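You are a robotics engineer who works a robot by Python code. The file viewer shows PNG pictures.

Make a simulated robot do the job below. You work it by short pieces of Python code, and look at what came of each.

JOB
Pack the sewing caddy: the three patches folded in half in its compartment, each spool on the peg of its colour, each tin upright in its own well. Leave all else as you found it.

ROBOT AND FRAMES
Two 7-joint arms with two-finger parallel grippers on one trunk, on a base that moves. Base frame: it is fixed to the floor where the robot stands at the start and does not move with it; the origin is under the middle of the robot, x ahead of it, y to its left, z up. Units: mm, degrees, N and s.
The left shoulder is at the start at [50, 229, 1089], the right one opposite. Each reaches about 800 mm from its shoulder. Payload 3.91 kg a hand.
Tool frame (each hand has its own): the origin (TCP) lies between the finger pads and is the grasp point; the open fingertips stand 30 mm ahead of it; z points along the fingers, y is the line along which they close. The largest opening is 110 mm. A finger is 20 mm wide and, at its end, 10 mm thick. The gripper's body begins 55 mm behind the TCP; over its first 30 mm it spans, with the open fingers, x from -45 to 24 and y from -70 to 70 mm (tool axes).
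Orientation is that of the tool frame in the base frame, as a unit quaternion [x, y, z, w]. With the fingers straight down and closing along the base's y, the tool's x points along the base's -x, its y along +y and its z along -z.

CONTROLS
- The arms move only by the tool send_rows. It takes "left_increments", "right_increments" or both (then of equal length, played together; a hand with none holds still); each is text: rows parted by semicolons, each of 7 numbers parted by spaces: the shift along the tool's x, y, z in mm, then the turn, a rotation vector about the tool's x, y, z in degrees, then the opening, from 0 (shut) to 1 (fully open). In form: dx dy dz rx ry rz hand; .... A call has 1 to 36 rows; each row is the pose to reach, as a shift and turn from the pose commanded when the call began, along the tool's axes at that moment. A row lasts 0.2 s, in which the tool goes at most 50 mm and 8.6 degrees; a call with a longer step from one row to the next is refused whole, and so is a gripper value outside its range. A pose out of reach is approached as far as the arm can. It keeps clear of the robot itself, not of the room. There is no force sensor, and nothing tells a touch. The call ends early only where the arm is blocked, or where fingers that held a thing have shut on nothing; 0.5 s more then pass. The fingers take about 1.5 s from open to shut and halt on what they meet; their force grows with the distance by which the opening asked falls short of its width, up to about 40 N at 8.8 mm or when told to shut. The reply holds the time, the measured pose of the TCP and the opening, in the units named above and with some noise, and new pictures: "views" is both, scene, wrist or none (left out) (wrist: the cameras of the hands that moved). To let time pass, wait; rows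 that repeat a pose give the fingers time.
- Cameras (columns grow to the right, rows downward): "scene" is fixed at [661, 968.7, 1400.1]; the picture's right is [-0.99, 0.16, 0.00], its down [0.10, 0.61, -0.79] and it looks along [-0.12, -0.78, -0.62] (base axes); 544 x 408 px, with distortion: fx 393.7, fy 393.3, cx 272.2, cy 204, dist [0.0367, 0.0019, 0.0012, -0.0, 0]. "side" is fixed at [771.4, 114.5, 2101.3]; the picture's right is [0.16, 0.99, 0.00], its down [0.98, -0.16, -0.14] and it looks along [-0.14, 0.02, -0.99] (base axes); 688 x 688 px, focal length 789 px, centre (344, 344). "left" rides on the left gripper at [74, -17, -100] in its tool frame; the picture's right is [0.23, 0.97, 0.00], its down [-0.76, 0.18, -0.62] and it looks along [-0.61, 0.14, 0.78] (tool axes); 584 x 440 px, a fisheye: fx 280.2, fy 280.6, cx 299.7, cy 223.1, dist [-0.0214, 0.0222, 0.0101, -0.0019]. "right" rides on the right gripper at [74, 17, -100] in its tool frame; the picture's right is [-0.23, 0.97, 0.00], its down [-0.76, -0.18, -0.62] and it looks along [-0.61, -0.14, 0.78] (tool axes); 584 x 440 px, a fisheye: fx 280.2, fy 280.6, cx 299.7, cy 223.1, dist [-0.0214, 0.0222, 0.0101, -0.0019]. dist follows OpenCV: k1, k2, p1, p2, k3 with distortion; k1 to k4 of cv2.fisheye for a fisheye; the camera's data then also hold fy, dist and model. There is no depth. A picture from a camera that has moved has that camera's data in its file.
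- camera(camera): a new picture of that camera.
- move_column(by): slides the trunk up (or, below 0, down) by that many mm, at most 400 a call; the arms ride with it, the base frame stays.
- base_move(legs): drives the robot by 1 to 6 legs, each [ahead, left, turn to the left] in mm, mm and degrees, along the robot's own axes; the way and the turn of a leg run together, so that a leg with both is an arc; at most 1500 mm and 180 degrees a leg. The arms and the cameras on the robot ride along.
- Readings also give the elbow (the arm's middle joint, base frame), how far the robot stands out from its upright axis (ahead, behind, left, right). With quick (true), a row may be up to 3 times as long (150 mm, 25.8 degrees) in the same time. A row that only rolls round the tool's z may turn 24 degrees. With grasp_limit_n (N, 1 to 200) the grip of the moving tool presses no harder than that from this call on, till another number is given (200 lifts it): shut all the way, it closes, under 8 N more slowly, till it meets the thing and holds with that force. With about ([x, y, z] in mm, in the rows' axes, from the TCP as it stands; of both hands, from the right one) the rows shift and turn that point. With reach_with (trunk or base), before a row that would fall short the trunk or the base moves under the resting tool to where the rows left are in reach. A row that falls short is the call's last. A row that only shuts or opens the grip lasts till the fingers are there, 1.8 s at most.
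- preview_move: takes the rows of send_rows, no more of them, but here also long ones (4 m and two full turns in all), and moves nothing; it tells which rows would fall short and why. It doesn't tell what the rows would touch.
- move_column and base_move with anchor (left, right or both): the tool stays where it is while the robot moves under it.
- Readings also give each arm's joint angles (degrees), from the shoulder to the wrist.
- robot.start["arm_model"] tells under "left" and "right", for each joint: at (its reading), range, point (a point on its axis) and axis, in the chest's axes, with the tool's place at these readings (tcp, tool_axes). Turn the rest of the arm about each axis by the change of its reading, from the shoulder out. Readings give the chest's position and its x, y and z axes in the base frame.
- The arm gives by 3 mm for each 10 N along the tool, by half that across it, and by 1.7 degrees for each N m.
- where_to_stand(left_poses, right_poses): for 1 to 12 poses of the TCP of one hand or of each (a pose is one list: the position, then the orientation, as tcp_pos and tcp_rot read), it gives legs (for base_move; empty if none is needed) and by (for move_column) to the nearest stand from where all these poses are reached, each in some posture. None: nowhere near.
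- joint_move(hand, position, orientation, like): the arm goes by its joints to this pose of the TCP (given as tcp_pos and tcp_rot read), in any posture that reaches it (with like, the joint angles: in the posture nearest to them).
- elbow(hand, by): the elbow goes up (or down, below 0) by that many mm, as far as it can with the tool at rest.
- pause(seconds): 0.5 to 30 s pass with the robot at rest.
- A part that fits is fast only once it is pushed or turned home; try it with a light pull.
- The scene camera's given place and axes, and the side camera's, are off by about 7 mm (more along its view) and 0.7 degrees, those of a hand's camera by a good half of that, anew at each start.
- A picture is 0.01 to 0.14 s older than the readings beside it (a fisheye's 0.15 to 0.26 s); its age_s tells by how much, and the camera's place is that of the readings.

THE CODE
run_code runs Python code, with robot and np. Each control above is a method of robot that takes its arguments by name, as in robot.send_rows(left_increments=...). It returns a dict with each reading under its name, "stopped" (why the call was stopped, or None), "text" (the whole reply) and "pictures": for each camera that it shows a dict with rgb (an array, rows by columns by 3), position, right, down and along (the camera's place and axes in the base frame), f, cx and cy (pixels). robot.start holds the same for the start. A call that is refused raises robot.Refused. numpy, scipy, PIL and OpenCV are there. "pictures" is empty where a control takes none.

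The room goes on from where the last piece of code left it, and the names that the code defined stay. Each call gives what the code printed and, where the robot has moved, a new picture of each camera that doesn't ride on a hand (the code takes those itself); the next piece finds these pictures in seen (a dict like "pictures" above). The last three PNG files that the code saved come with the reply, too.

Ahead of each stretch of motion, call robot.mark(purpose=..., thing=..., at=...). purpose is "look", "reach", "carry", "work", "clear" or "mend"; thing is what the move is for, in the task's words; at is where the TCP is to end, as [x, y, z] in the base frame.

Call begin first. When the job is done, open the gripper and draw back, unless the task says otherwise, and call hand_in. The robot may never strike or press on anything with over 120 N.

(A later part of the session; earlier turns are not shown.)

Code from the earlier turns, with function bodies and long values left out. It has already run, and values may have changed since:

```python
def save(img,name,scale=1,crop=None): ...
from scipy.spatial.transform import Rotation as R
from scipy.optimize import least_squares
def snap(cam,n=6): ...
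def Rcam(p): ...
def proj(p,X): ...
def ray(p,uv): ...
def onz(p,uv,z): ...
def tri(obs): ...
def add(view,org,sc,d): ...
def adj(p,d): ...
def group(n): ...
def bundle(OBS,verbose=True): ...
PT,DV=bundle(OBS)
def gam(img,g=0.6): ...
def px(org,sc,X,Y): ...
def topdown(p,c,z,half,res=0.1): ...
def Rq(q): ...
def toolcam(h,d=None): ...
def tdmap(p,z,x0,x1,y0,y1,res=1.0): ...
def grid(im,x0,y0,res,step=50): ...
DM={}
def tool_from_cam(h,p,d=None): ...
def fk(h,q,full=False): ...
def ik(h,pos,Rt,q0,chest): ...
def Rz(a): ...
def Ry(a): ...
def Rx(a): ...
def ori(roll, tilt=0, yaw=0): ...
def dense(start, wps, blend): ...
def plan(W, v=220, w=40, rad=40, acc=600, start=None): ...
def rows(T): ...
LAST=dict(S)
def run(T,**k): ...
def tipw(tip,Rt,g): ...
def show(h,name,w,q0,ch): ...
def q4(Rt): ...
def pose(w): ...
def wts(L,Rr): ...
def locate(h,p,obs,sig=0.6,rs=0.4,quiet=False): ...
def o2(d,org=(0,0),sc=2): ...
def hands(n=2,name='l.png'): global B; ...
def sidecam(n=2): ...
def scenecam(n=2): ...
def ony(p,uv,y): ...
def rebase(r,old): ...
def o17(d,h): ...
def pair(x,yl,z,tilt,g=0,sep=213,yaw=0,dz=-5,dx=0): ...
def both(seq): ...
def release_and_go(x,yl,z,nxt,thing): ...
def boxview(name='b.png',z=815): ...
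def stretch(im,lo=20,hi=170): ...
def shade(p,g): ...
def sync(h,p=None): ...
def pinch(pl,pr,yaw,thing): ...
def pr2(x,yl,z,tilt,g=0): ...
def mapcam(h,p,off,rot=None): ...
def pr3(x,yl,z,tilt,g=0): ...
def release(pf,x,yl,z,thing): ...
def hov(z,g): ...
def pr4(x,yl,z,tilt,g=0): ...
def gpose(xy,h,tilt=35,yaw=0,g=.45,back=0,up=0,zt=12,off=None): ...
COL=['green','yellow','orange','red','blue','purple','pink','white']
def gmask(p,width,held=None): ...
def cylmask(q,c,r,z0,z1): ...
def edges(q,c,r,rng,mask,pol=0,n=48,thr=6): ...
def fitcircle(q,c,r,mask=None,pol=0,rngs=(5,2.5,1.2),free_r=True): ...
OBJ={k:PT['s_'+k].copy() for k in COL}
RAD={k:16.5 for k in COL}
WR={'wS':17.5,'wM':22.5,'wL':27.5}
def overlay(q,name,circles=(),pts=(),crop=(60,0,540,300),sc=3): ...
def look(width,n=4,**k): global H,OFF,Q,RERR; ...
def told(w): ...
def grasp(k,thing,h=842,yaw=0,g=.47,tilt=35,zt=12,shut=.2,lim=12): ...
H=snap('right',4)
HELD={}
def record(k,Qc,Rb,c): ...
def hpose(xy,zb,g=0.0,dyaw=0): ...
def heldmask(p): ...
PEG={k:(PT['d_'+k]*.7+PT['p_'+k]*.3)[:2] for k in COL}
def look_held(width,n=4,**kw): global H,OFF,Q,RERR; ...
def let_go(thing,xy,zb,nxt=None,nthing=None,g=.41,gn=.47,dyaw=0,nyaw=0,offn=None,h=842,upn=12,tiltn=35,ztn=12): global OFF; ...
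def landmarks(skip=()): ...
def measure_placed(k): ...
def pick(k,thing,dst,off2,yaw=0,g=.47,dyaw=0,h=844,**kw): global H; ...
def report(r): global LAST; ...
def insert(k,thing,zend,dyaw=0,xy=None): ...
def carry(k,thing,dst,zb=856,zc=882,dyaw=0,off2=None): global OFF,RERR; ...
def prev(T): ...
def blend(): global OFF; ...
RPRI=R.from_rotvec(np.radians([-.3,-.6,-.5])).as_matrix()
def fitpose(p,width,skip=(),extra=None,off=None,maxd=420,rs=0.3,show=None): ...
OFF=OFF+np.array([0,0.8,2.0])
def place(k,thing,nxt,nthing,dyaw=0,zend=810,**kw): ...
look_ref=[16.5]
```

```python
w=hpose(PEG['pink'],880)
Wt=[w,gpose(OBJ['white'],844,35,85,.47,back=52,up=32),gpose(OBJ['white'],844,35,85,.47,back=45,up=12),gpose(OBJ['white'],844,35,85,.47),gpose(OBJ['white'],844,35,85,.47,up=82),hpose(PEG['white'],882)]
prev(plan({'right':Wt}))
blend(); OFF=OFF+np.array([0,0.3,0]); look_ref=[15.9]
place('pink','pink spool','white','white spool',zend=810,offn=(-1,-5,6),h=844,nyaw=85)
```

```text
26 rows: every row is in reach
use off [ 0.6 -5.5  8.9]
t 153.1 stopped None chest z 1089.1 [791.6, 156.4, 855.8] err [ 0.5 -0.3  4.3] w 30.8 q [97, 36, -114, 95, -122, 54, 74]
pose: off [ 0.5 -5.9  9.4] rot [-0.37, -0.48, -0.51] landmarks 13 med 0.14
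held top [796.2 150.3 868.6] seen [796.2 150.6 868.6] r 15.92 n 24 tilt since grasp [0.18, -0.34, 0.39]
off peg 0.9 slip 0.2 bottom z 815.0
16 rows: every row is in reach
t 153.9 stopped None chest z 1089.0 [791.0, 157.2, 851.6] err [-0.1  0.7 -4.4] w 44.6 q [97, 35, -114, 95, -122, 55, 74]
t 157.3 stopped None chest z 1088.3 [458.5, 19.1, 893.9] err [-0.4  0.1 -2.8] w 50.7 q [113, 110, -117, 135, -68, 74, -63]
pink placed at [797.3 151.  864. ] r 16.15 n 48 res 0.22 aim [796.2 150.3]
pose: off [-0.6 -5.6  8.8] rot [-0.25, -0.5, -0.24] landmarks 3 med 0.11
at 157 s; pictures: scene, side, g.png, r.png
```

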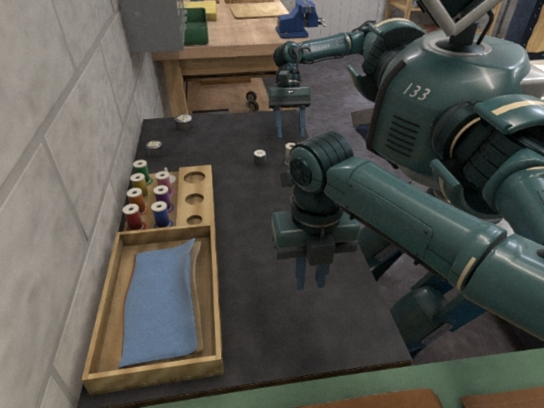

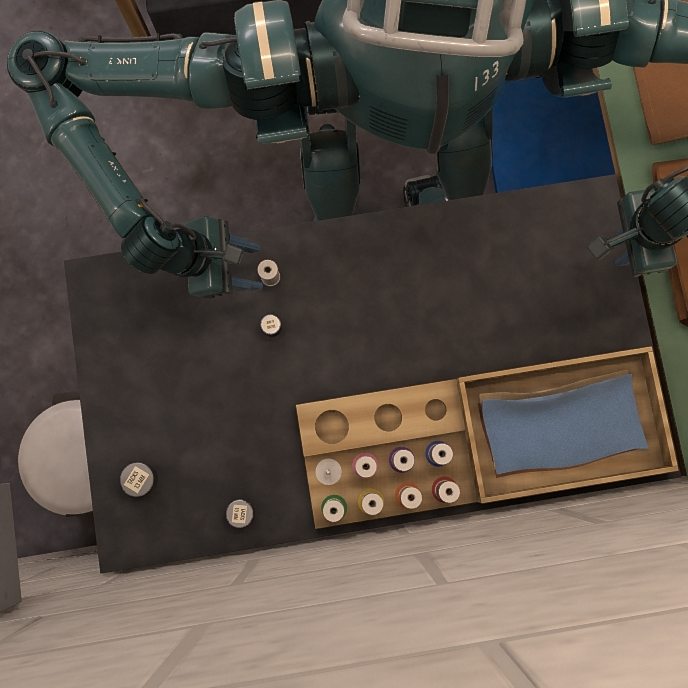

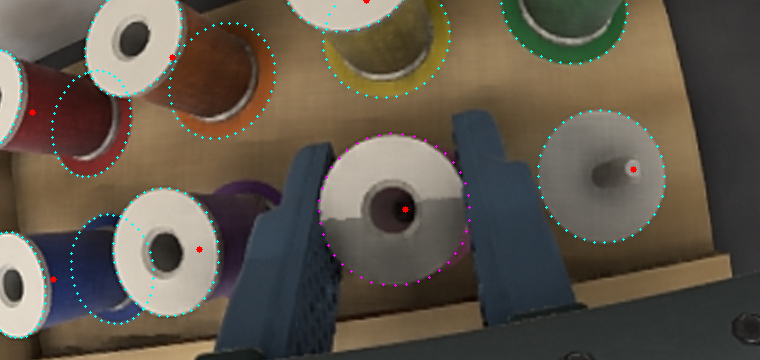

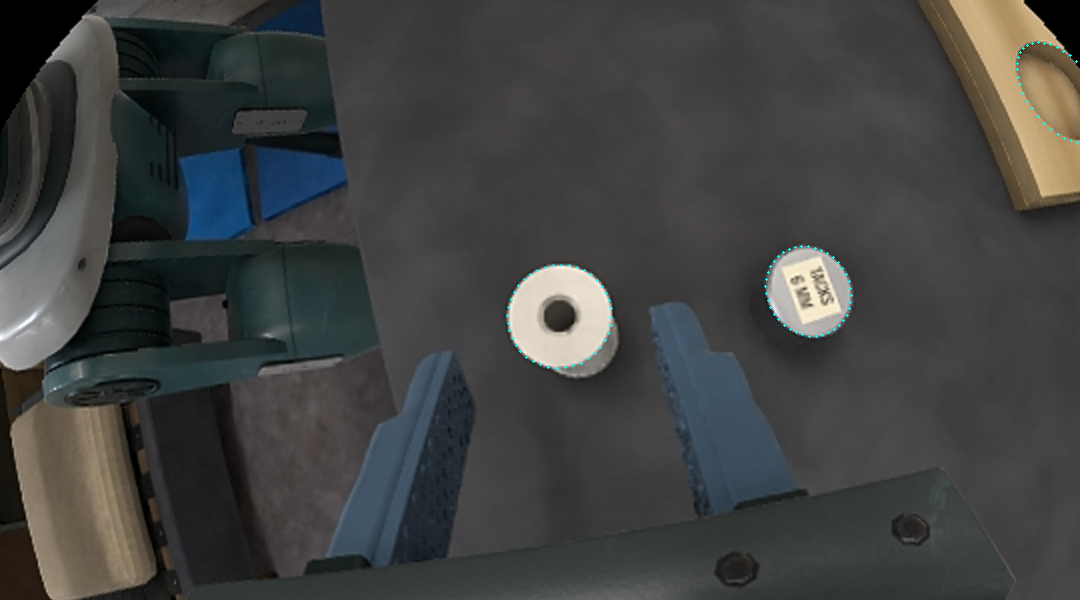

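```python
pick('white','white spool',PEG['white'],(0.2,-5.9,7),h=845,yaw=85,dyaw=-85)
```

```text
target [460.7  46.7 853.7] 16.12800147304362 map [460.8  46.6 853.7]
t 160.2 stopped None chest z 1088.3 [461.0, 46.2, 846.0] err [0.3 0.7 0. ] w 29.3 q [107, 104, -126, 136, -76, 61, -61]
pose: off [-0.5 -6.   3.1] rot [-0.23, -0.57, -0.19] landmarks 2 med 0.08
gripped [460.7  46.8 853.7] 16.176532443292984 22
held top in tool [ 8.2 -0.7  0.1]
t 163.9 stopped None chest z 1088.4 [790.0, 96.3, 897.2] err [ 0.7 -0.2 -0.8] w 29.3 q [103, 45, -114, 98, -114, 55, 63]
pose: off [ 0.1 -6.   6.2] rot [-0.36, -0.7, -0.71] landmarks 15 med 0.11
held top [796.8  91.2 907.9] seen [796.7  90.6 907.9] r 16.15 n 21 tilt since grasp [-0.39, -0.27, -85.24]
at 164 s; pictures: scene, side, g.png, r.png
```

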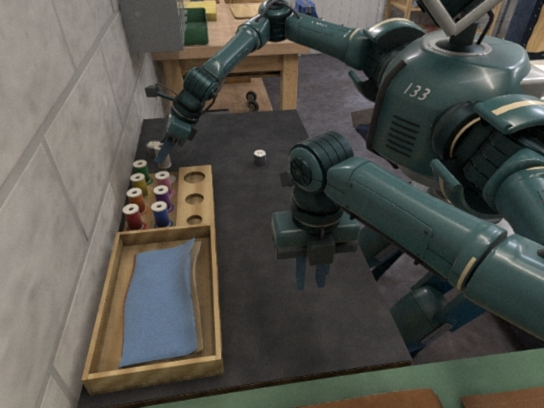

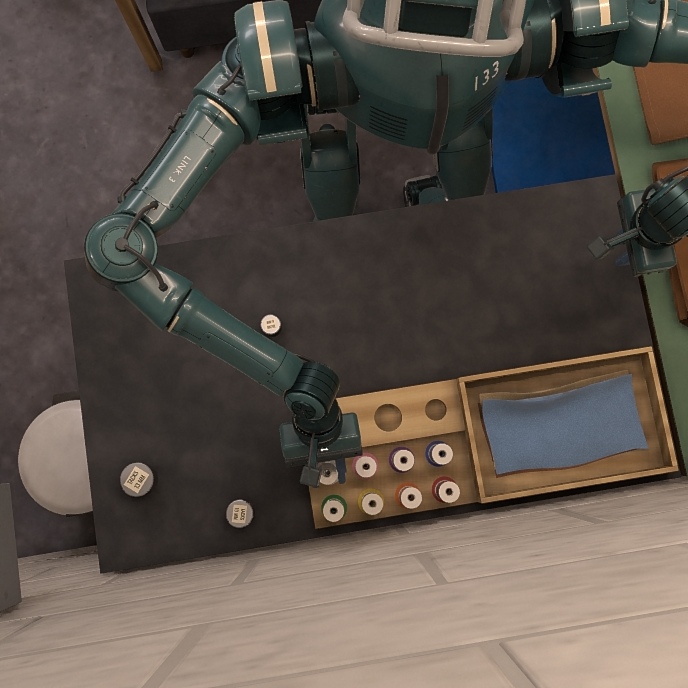

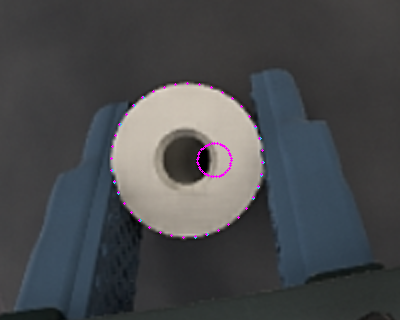

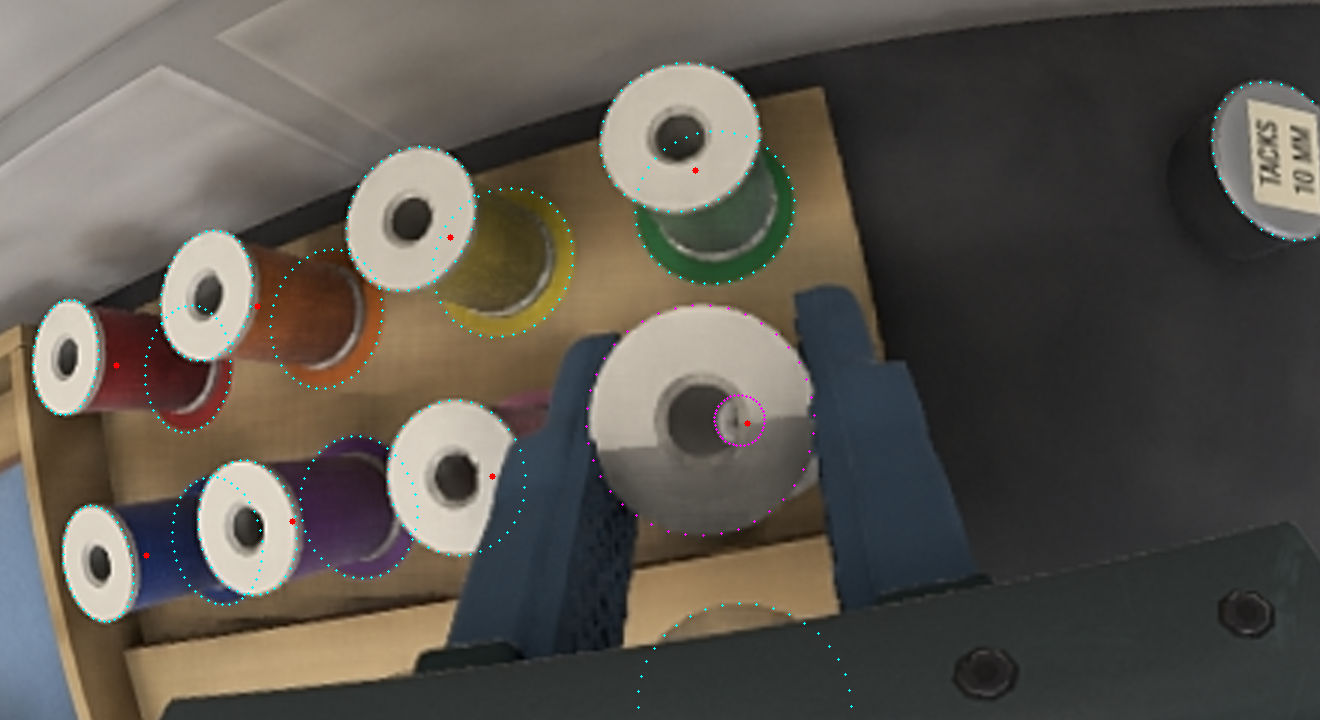

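```python
blend(); OFF=OFF+np.array([0,-0.3,0]); look_ref=[16.15]
place('white','white spool','tM','middle tin',dyaw=-85,zend=810,offn=(-1.5,-7,7),h=831.5,ztn=18,gn=.55,upn=14)
f=fitcircle(Q,OBJ['tM'],21.2,gmask(H,LAST['right_width']),0,rngs=(2,1)); print(f[0],f[1],OBJ['tM'])
save(gam(H['rgb'],.6),'t.png',4,(180,60,420,260))
```

```text
use off [ 0.3 -5.9  6.6]
t 165.2 stopped None chest z 1088.4 [788.9, 97.1, 852.9] err [-0.3  0.2  0.4] w 29.3 q [97, 44, -114, 96, -120, 52, 67]
pose: off [ 0.5 -5.8 10.6] rot [-0.48, -0.85, -0.62] landmarks 14 med 0.14
held top [795.9  91.9 868.1] seen [795.8  91.3 868.1] r 16.17 n 22 tilt since grasp [0.14, -0.11, -85.12]
off peg 0.7 slip 0.5 bottom z 814.5
8 rows: every row is in reach
t 165.8 stopped None chest z 1088.4 [788.9, 97.2, 852.9] err [ 0.3  0.2 -0. ] w 45.2 q [97, 44, -114, 96, -120, 52, 67]
t 167.6 stopped None chest z 1088.1 [803.8, -50.1, 890.3] err [ 1.2 -0.5  0.2] w 60.2 q [102, 59, -115, 88, -102, 46, 36]
white placed at [796.1  91.3 864. ] r 16.05 n 47 res 0.15 aim [795.9  91.9]
pose: off [-2.5 -6.4 10. ] rot [-0.39, -0.68, -0.58] landmarks 17 med 0.11
[837.2 -57.1 833.4] 21.06576825255648 [837.2 -56.6 833.4]
at 168 s; pictures: scene, side, g.png, r.png, t.png
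```

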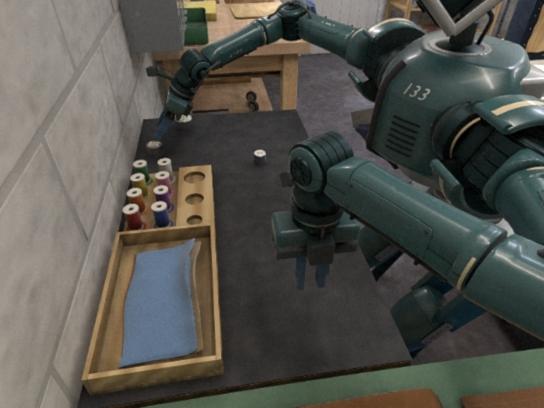

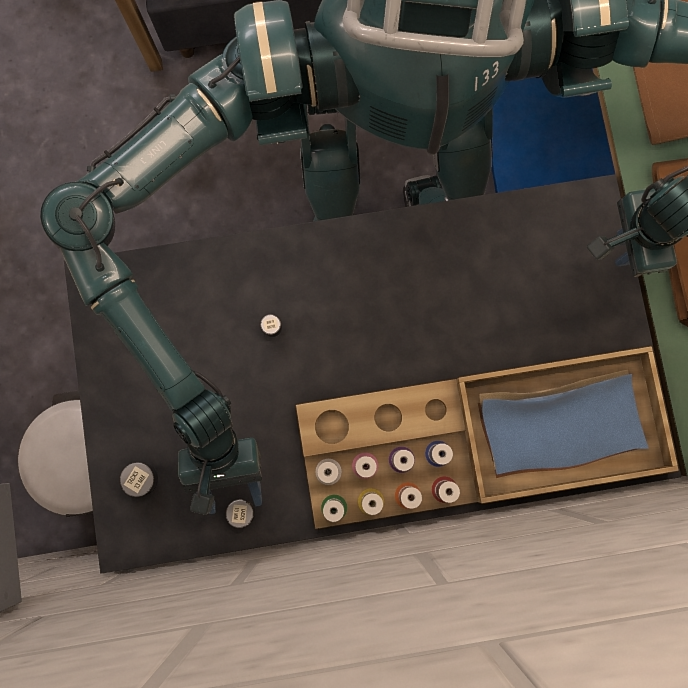

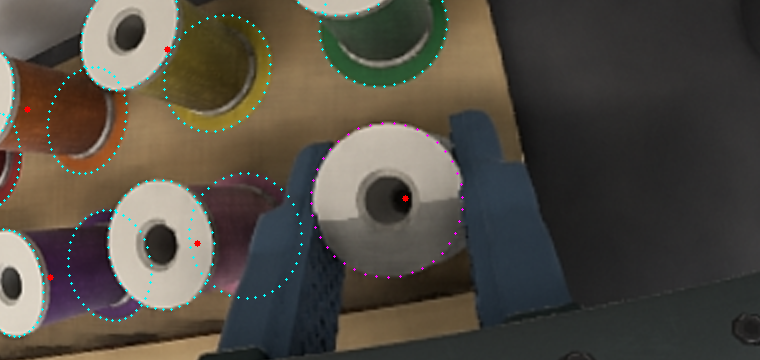

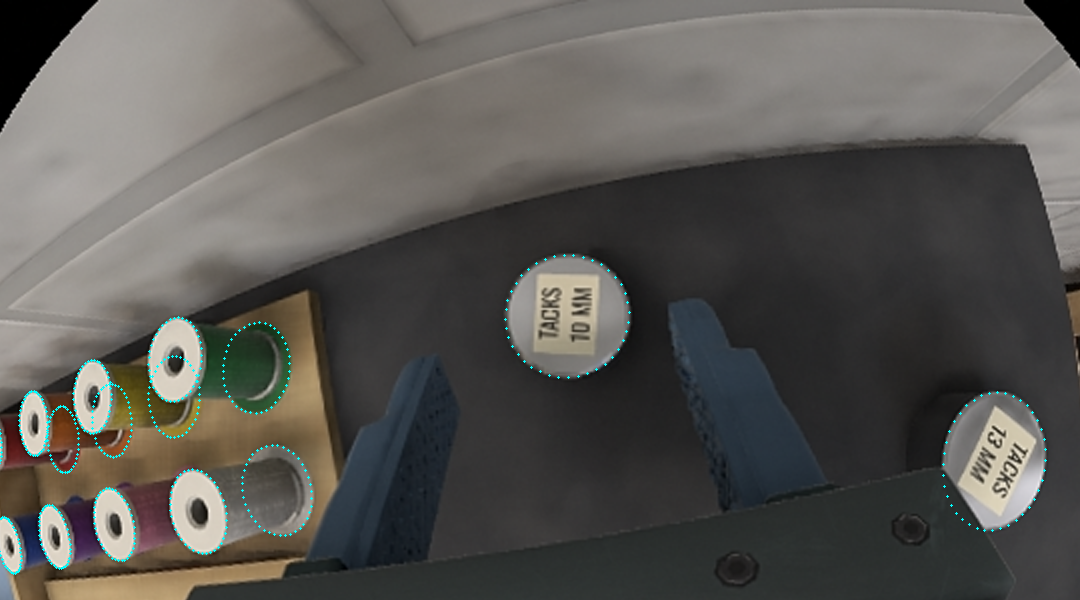

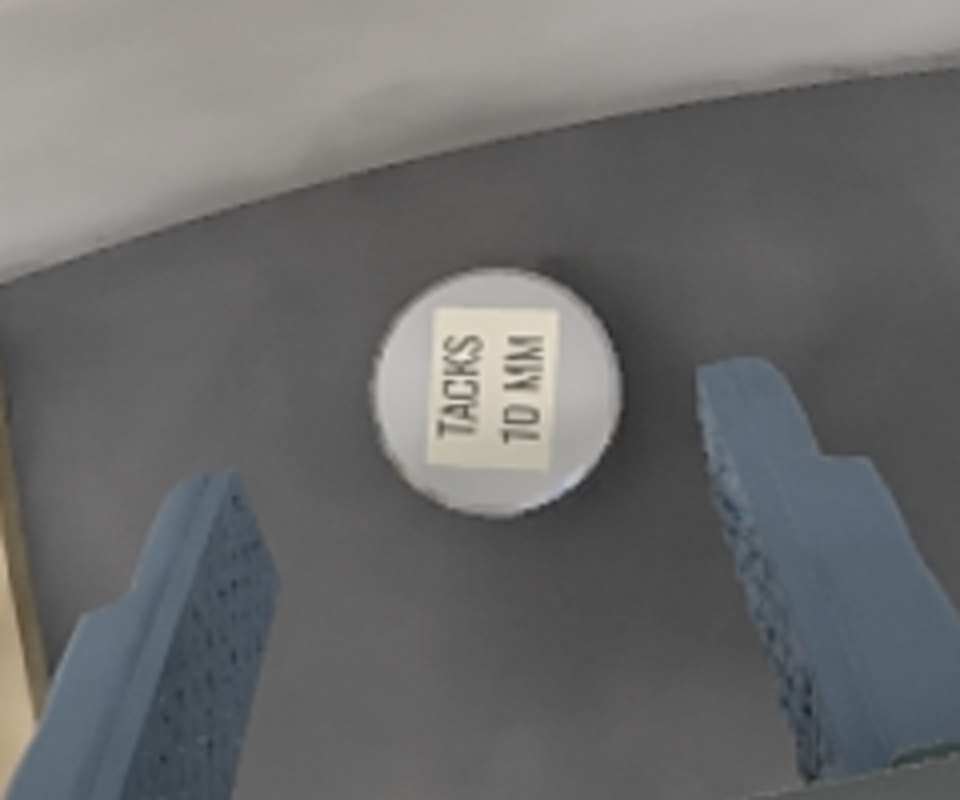

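```python
q=sidecam(6)
for k in WR:
    f=fitcircle(q,PT[k],WR[k],None,1,rngs=(3,2.5)); print(k,f[0],'%.2f'%f[1],PT[k])
def pick_tin(k,thing,g,yaw=0,dyaw=0,zc=880,off2=(0.3,-5.8,6)):
    global H,OFF
    f=fitcircle(Q,OBJ[k],RAD[k],gmask(H,LAST['right_width']),0,rngs=(2,1)); print('target',f[0],f[1],'map',OBJ[k])
    assert np.linalg.norm(f[0]-OBJ[k])<2.5
    OBJ[k]=f[0]; OFF=np.array([OFF[0]+1,OFF[1],5.])
    r=grasp(k,thing,h=OBJ[k][2]-2,yaw=yaw,g=g,zt=18,lim=15); wd=r['right_width']; assert abs(wd-2*RAD[k]+2)<4 and not r['stopped']
    H=snap('right',4); Qg,offg,Rg=fitpose(H,wd,skip=())
    f=fitcircle(Qg,OBJ[k],RAD[k],gmask(H,wd),0,rngs=(2.5,1.5,1)); print('gripped',f[0],f[1],len(f[2]))
    overlay(Qg,'g.png',[(f[0],f[1])],crop=(180,100,420,290),sc=2)
    record(k,Qg,Rg,f[0]); b,Rb=tool_from_cam('right',Qg,DM['right']); print('lowest finger corner',(b+Rb@np.array([-10,0,30]))[2])
    r=carry(k,thing,PT['w'+k[1]],off2=off2,dyaw=dyaw,zb=830,zc=zc)
    f,c=look_held(r['right_width']); look_ref[0]=f[1]
    overlay(Q,'r.png',[(c,RAD[k])],crop=(40,20,520,300))
pick_tin('tM','middle tin',.55)
```

```text
wS [726.4 278.7 820.5] 17.40 [726.4 278.5 820.5]
wM [726.3 200.7 820.3] 22.44 [726.4 200.5 820.3]
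wL [726.2 108.4 820.3] 27.41 [726.  108.2 820.3]
target [837.2 -57.1 833.4] 21.06576825255648 map [837.2 -56.6 833.4]
t 170.9 stopped None chest z 1088.1 [828.5, -50.5, 840.6] err [ 0.2  0.2 -0.6] w 41.2 q [95, 53, -115, 78, -102, 40, 34]
pose: off [-1.1 -6.6  5.6] rot [-0.57, -0.83, -0.63] landmarks 16 med 0.18
gripped [836.9 -57.3 833.4] 20.878756237374386 29
held top in tool [ 0.7 -0.  15.9]
lowest finger corner 815.8112686095187
t 174.0 stopped None chest z 1088.1 [715.8, 206.9, 868.1] err [-0.6  0.5 -2. ] w 41.2 q [100, 33, -114, 111, -125, 66, 90]
pose: off [ 1.1 -4.9  6. ] rot [-0.44, -1.25, -0.61] landmarks 16 med 0.13
held top [726.5 201.9 861.5] seen [726.4 202.  861.5] r 20.74 n 29 tilt since grasp [-0.54, -0.57, 0.06]
at 174 s; pictures: scene, side, g.png, r.png
```

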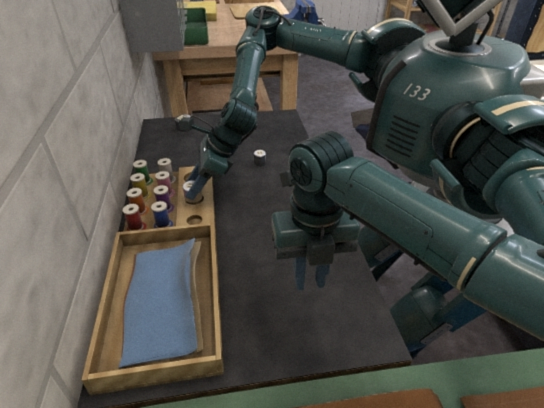

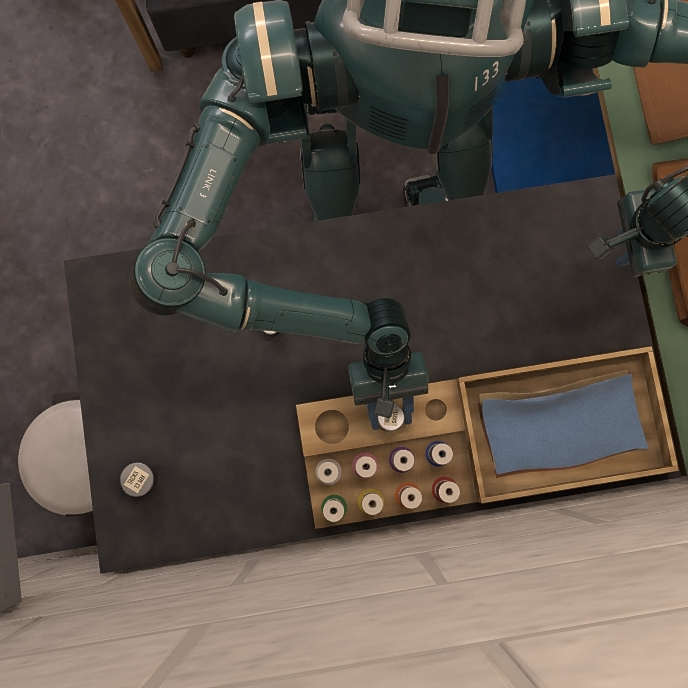

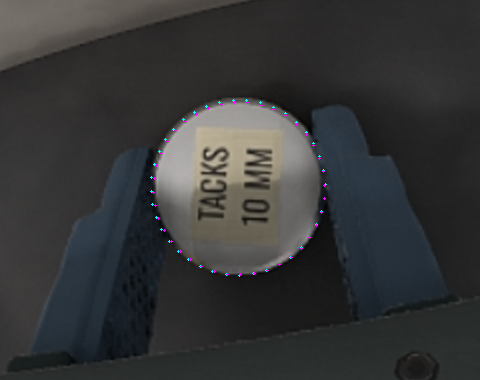

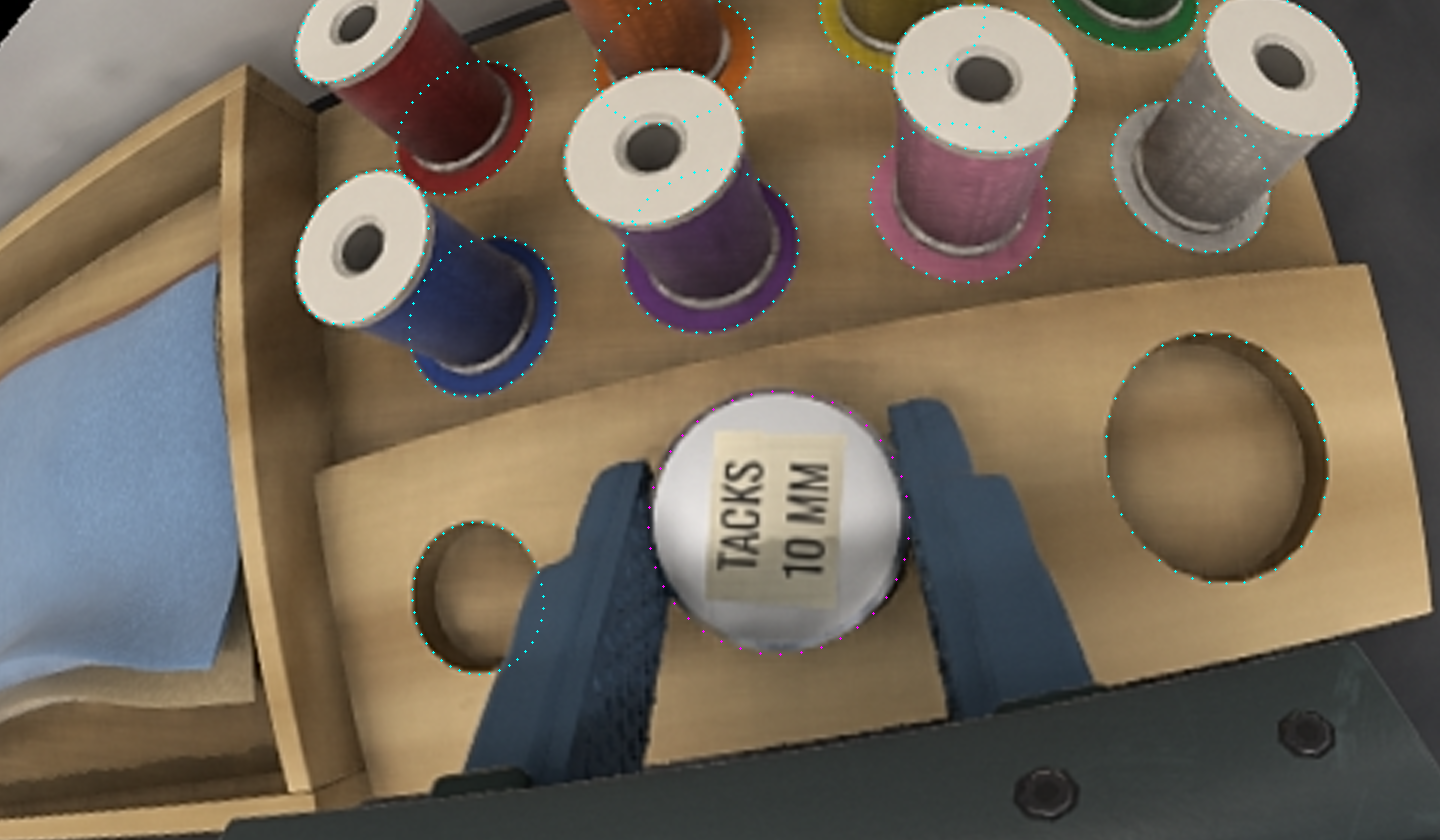

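```python
def seat_tin(k,thing,dyaw=0,off=None):
    global OFF
    if off is not None: OFF=np.array(off,float)
    xy=PT['w'+k[1]][:2]+[0,.1]
    W=[hpose(xy,825,dyaw=dyaw),hpose(xy,818,dyaw=dyaw),hpose(xy,811,dyaw=dyaw)]
    T=plan({'right':W},v=[20,20,25],rad=[1,1],acc=300)
    robot.mark(purpose='carry',thing=thing,at=list(map(float,W[-1][0])))
    r=run(T); f,c=look_held(r['right_width'])
    print('off well',c[:2]-xy,'slip',f[0]-c,'r change %.2f'%(f[1]-look_ref[0]),'bottom z %.1f'%(c[2]-HELD['hgt']))
    overlay(Q,'r.png',[(c,RAD[k])],crop=(100,80,480,300)); save(scenecam(3)['rgb'],'s.png',8,(150,150,240,240))
    return c
c=seat_tin('tM','middle tin',off=(1.0,-5.15,6))
```

```text
t 175.4 stopped None chest z 1088.2 [716.3, 205.4, 851.9] err [ 0.6 -0.4  0.8] w 41.2 q [99, 33, -115, 110, -127, 64, 90]
pose: off [ 1.5 -4.8  4.4] rot [-0.45, -1.34, -0.6] landmarks 15 med 0.17
held top [727.3 200.5 843.9] seen [727.3 200.6 843.9] r 20.74 n 31 tilt since grasp [0.09, -0.18, 0.0]
off well [ 1.  -0.1] slip [-0.1  0.1  0. ] r change 0.00 bottom z 810.4
at 175 s; pictures: scene, side, r.png, s.png
```

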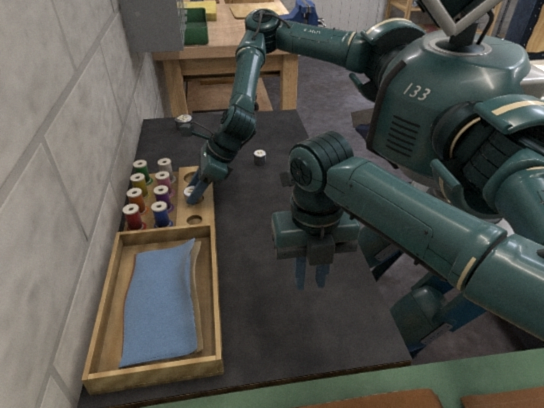

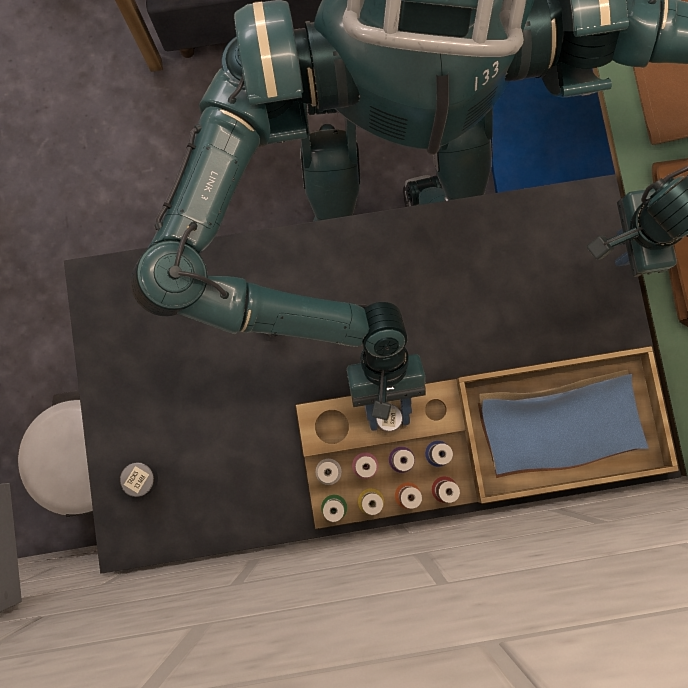

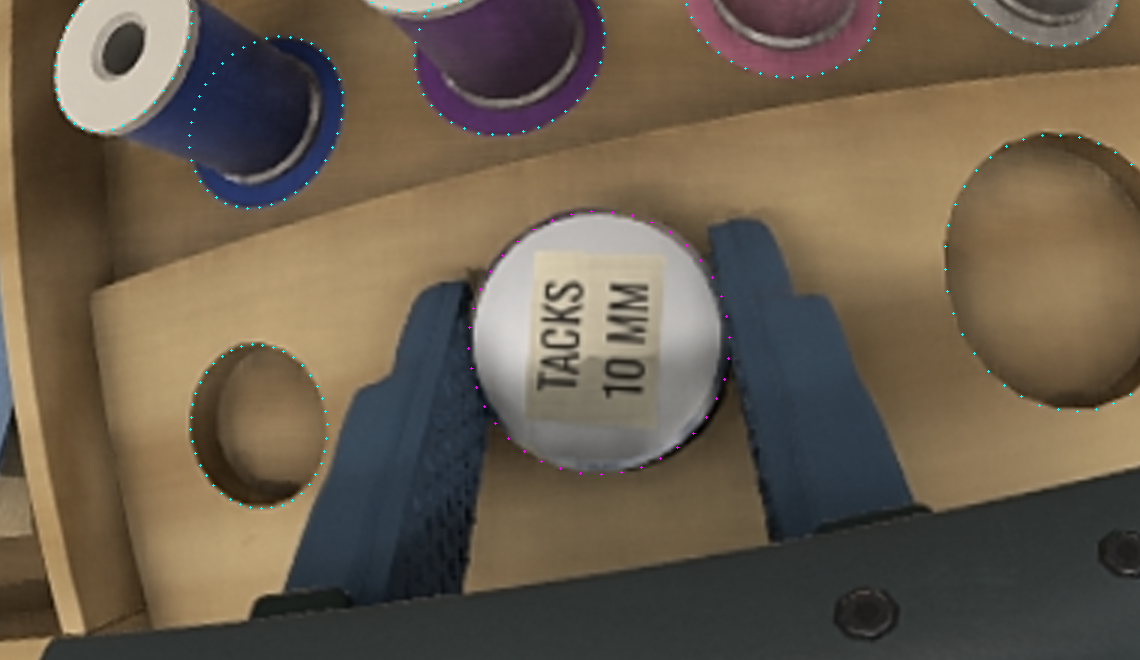

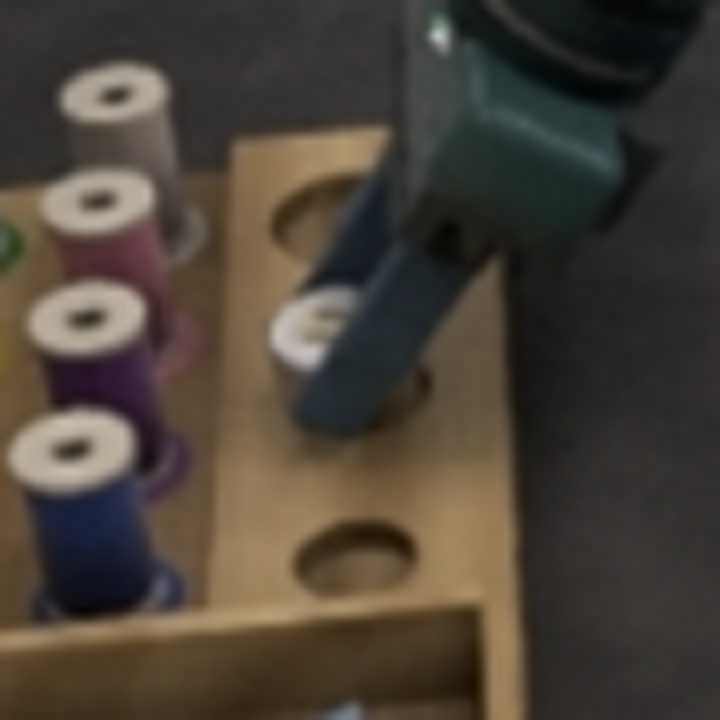

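```python
r=let_go('middle tin',c[:2],c[2]-HELD['hgt'],'tL','large tin',g=.5,gn=.65,offn=(-3,-7,6),h=831.8,ztn=18,upn=14)
measure_placed('tM')
look(r['right_width']); overlay(Q,'r.png',crop=(20,0,560,300),sc=2)
save(gam(scenecam(4)['rgb'],.8),'s.png',8,(150,150,240,240))
```

```text
14 rows: every row is in reach
t 176.1 stopped None chest z 1088.2 [716.3, 205.4, 852.0] err [ 0.1  0.  -0.1] w 55.3 q [99, 33, -115, 110, -127, 64, 90]
t 179.2 stopped None chest z 1088.0 [725.0, -202.3, 891.3] err [-0.1 -0.3 -0.1] w 70.7 q [107, 80, -117, 86, -90, 46, 6]
tM placed at [727.6 200.5 843.8] r 20.44 n 48 res 0.21 aim [727.3 200.5]
pose: off [-2.8 -5.1  7.2] rot [-0.5, -0.86, -0.54] landmarks 7 med 0.14
at 179 s; pictures: scene, side, r.png, s.png
```

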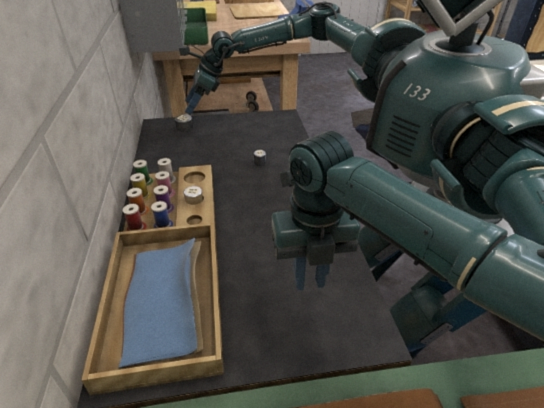

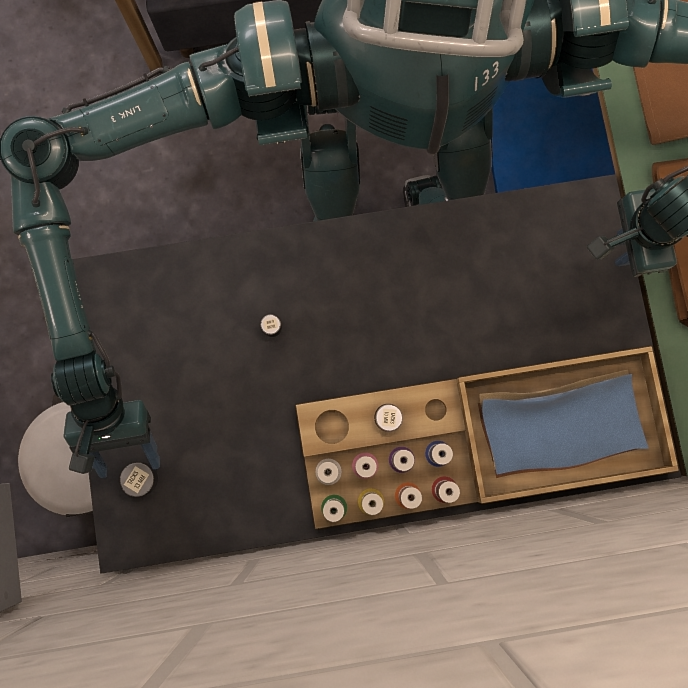

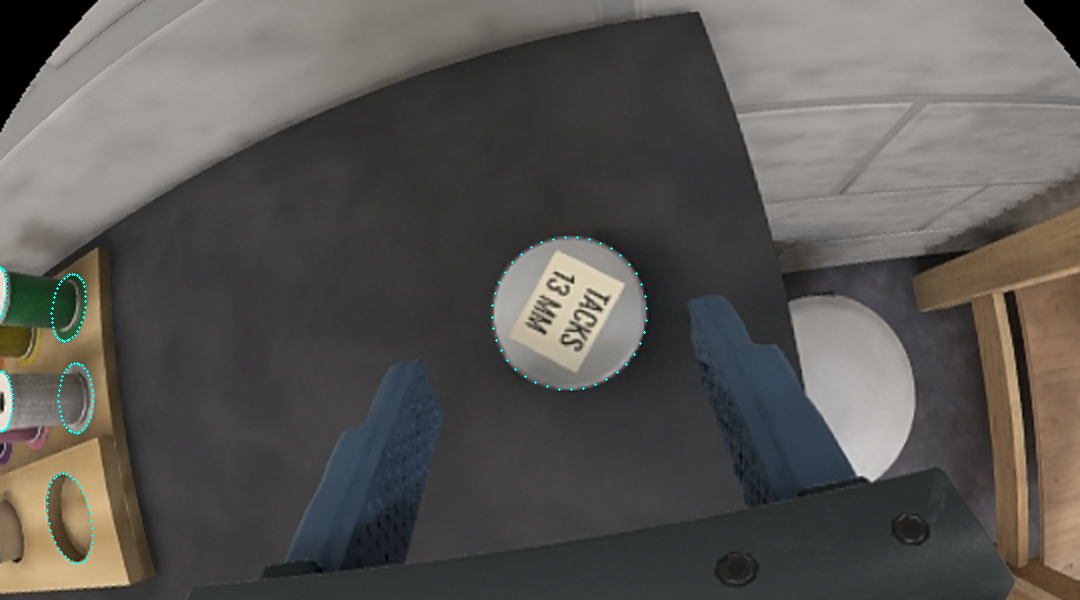

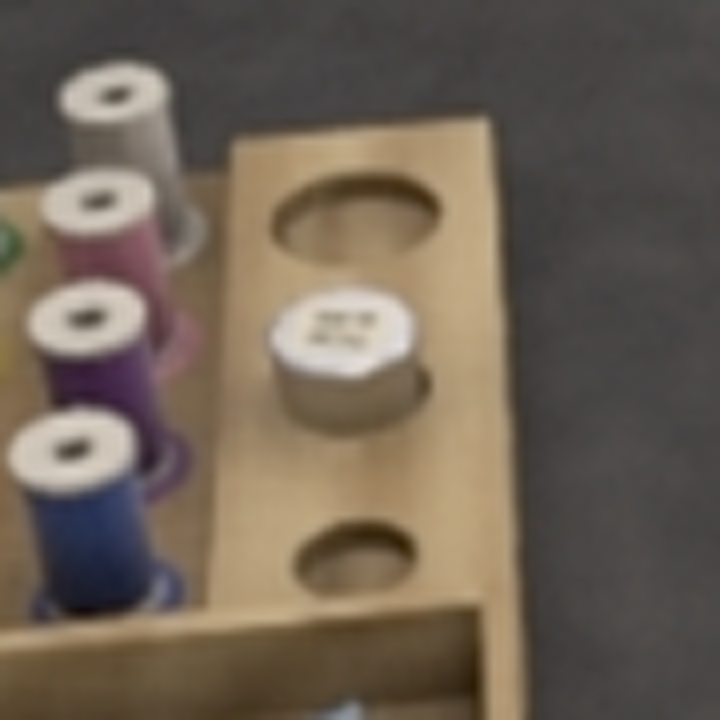

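```python
OFF[1]=-6.0
pick_tin('tL','large tin',.65,zc=852,off2=(0.8,-5.6,6))
```

```text
target [ 758.3 -209.   833.8] 26.02375809876368 map [ 758.2 -209.   833.8]
t 182.5 stopped None chest z 1088.8 [750.3, -202.4, 841.4] err [ 0.6  0.6 -0.1] w 51.3 q [101, 73, -121, 78, -84, 36, 3]
pose: off [-2.3 -6.4  5.6] rot [-0.61, -1.51, -0.43] landmarks 5 med 0.13
gripped [ 758.2 -209.1  833.8] 26.105817707006032 31
held top in tool [ 0.8  0.1 16.9]
lowest finger corner 816.8543603561793
t 185.0 stopped None chest z 1087.6 [714.7, 114.9, 870.8] err [-0.   1.  -0.3] w 51.3 q [103, 50, -118, 116, -126, 58, 79]
pose: off [ 1.2 -6.1  9.6] rot [-0.37, -1.08, -0.56] landmarks 18 med 0.14
held top [726.2 108.9 867.3] seen [726.  109.3 867.3] r 25.85 n 32 tilt since grasp [0.09, -0.35, 0.29]
at 185 s; pictures: scene, side, g.png, r.png
```

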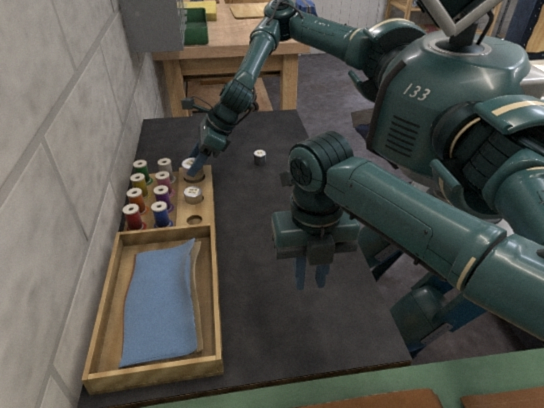

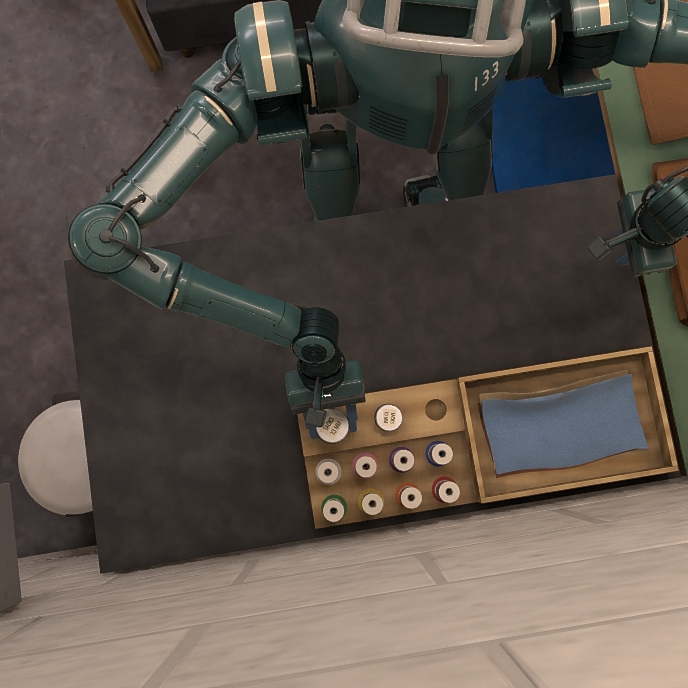

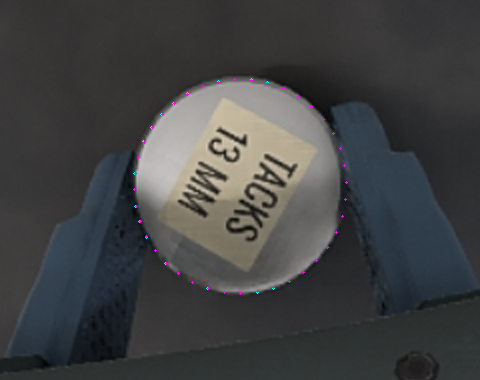

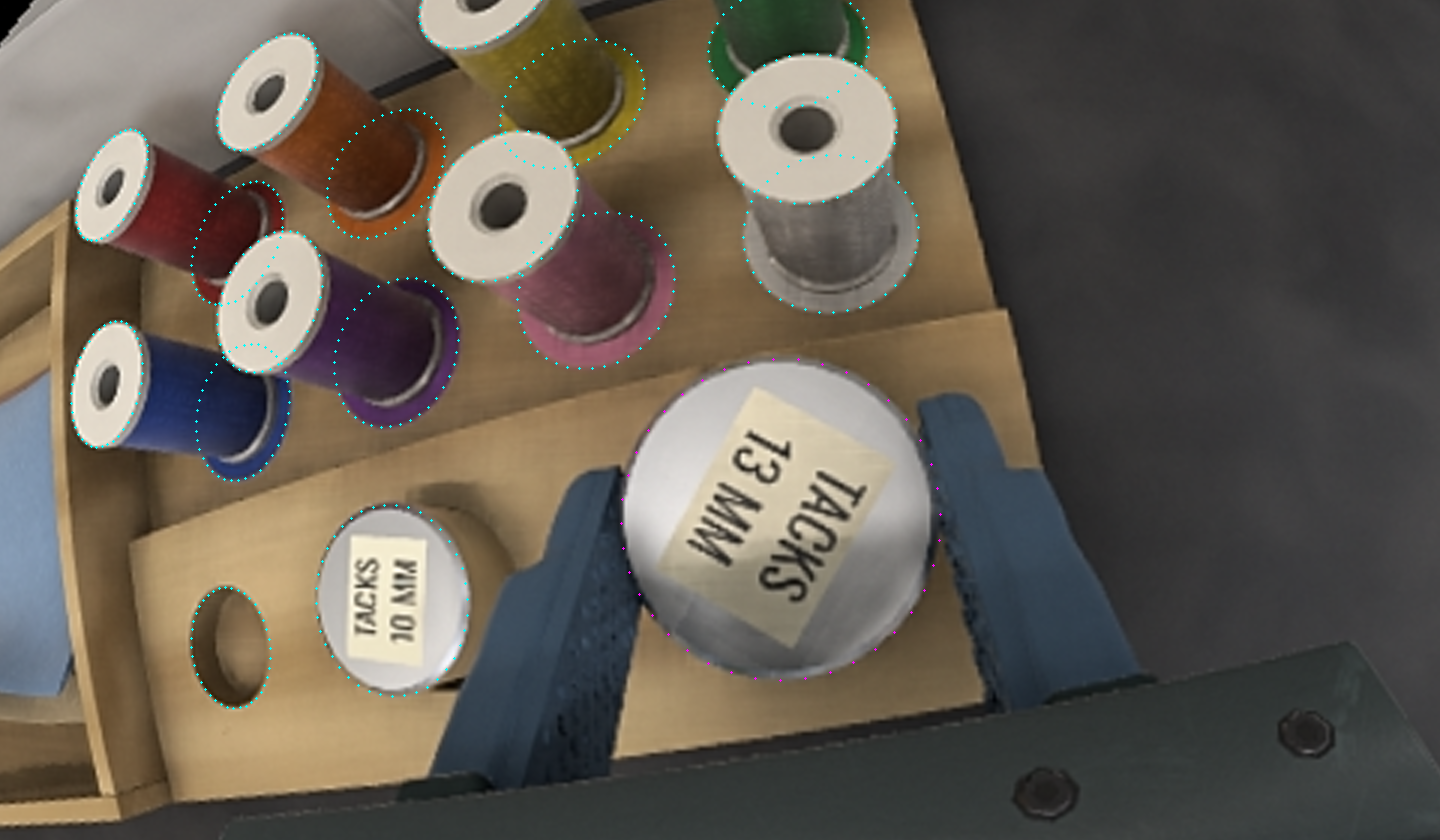

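```python
c=seat_tin('tL','large tin',off=(1.4,-5.35,5.3))
```

```text
t 186.5 stopped None chest z 1087.8 [713.9, 113.4, 852.9] err [-0.2 -0.3  0.1] w 51.3 q [102, 49, -120, 115, -129, 57, 82]
pose: off [ 1.5 -5.8  5.4] rot [-0.39, -1.09, -0.54] landmarks 17 med 0.17
held top [725.6 107.3 844.9] seen [725.4 107.7 844.9] r 25.83 n 32 tilt since grasp [-0.42, -0.27, -0.17]
off well [-0.3 -1. ] slip [-0.2  0.4  0. ] r change -0.02 bottom z 811.1
at 186 s; pictures: scene, side, r.png, s.png
```

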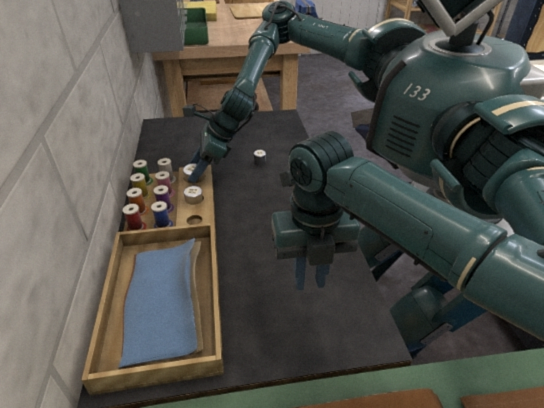

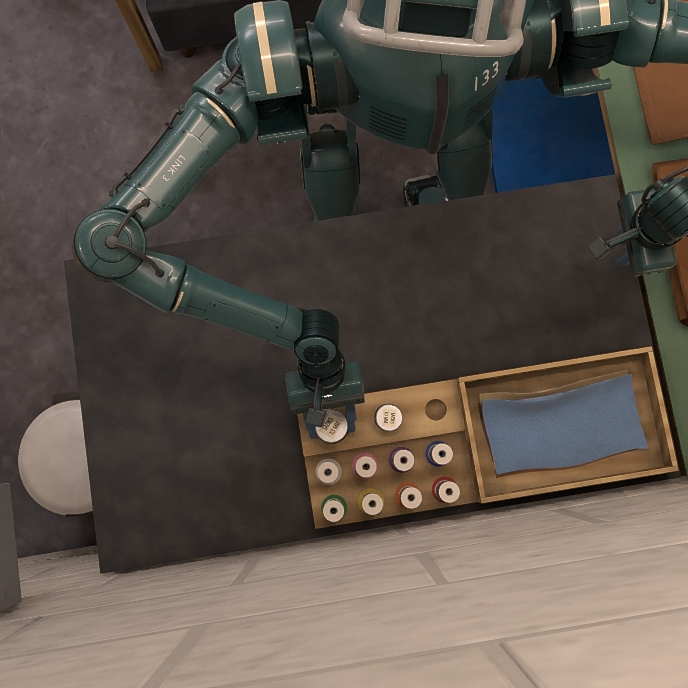

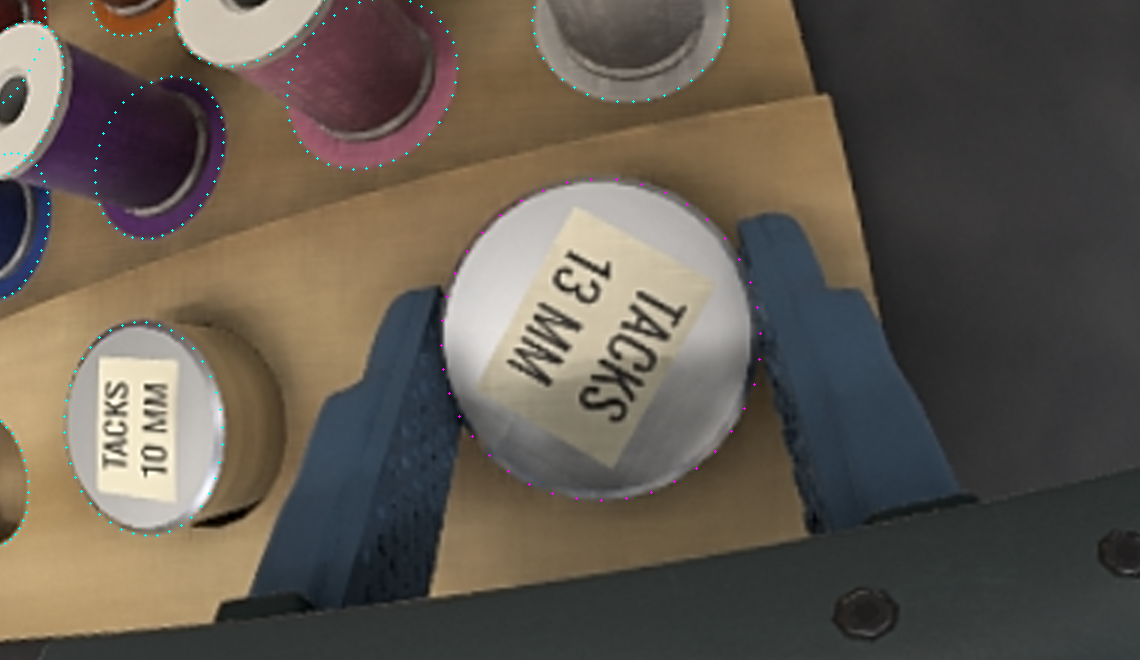

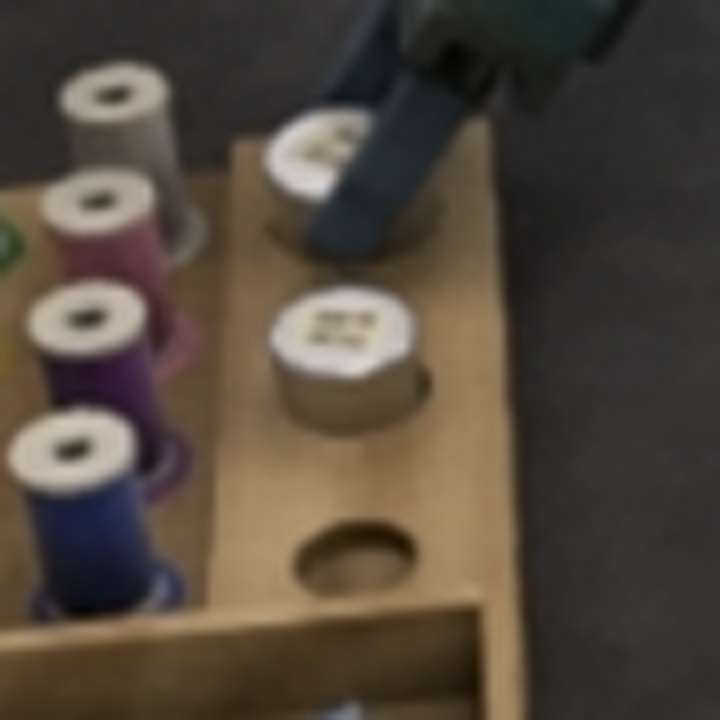

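```python
r=let_go('large tin',c[:2],c[2]-HELD['hgt'],'tS','small tin',g=.59,gn=.47,nyaw=50,offn=(-.5,-6,6),h=830.4,ztn=18,upn=14)
measure_placed('tL')
look(r['right_width']); overlay(Q,'r.png',crop=(20,0,584,300),sc=2)
```

```text
11 rows: every row is in reach
t 187.3 stopped None chest z 1087.8 [714.4, 112.9, 852.7] err [ 0.7 -0.3 -0.1] w 65.4 q [102, 49, -120, 115, -128, 57, 81]
t 189.8 stopped None chest z 1088.6 [524.7, 14.3, 891.0] err [ 0.8 -0.7  1. ] w 53.4 q [117, 107, -122, 136, -86, 59, -23]
tL placed at [725.8 107.5 844.2] r 25.31 n 48 res 0.18 aim [725.6 107.3]
pose: off [-0.5 -6.7  9.4] rot [-0.31, -0.58, -0.5] landmarks 1 med 0.14
at 190 s; pictures: scene, side, r.png
```

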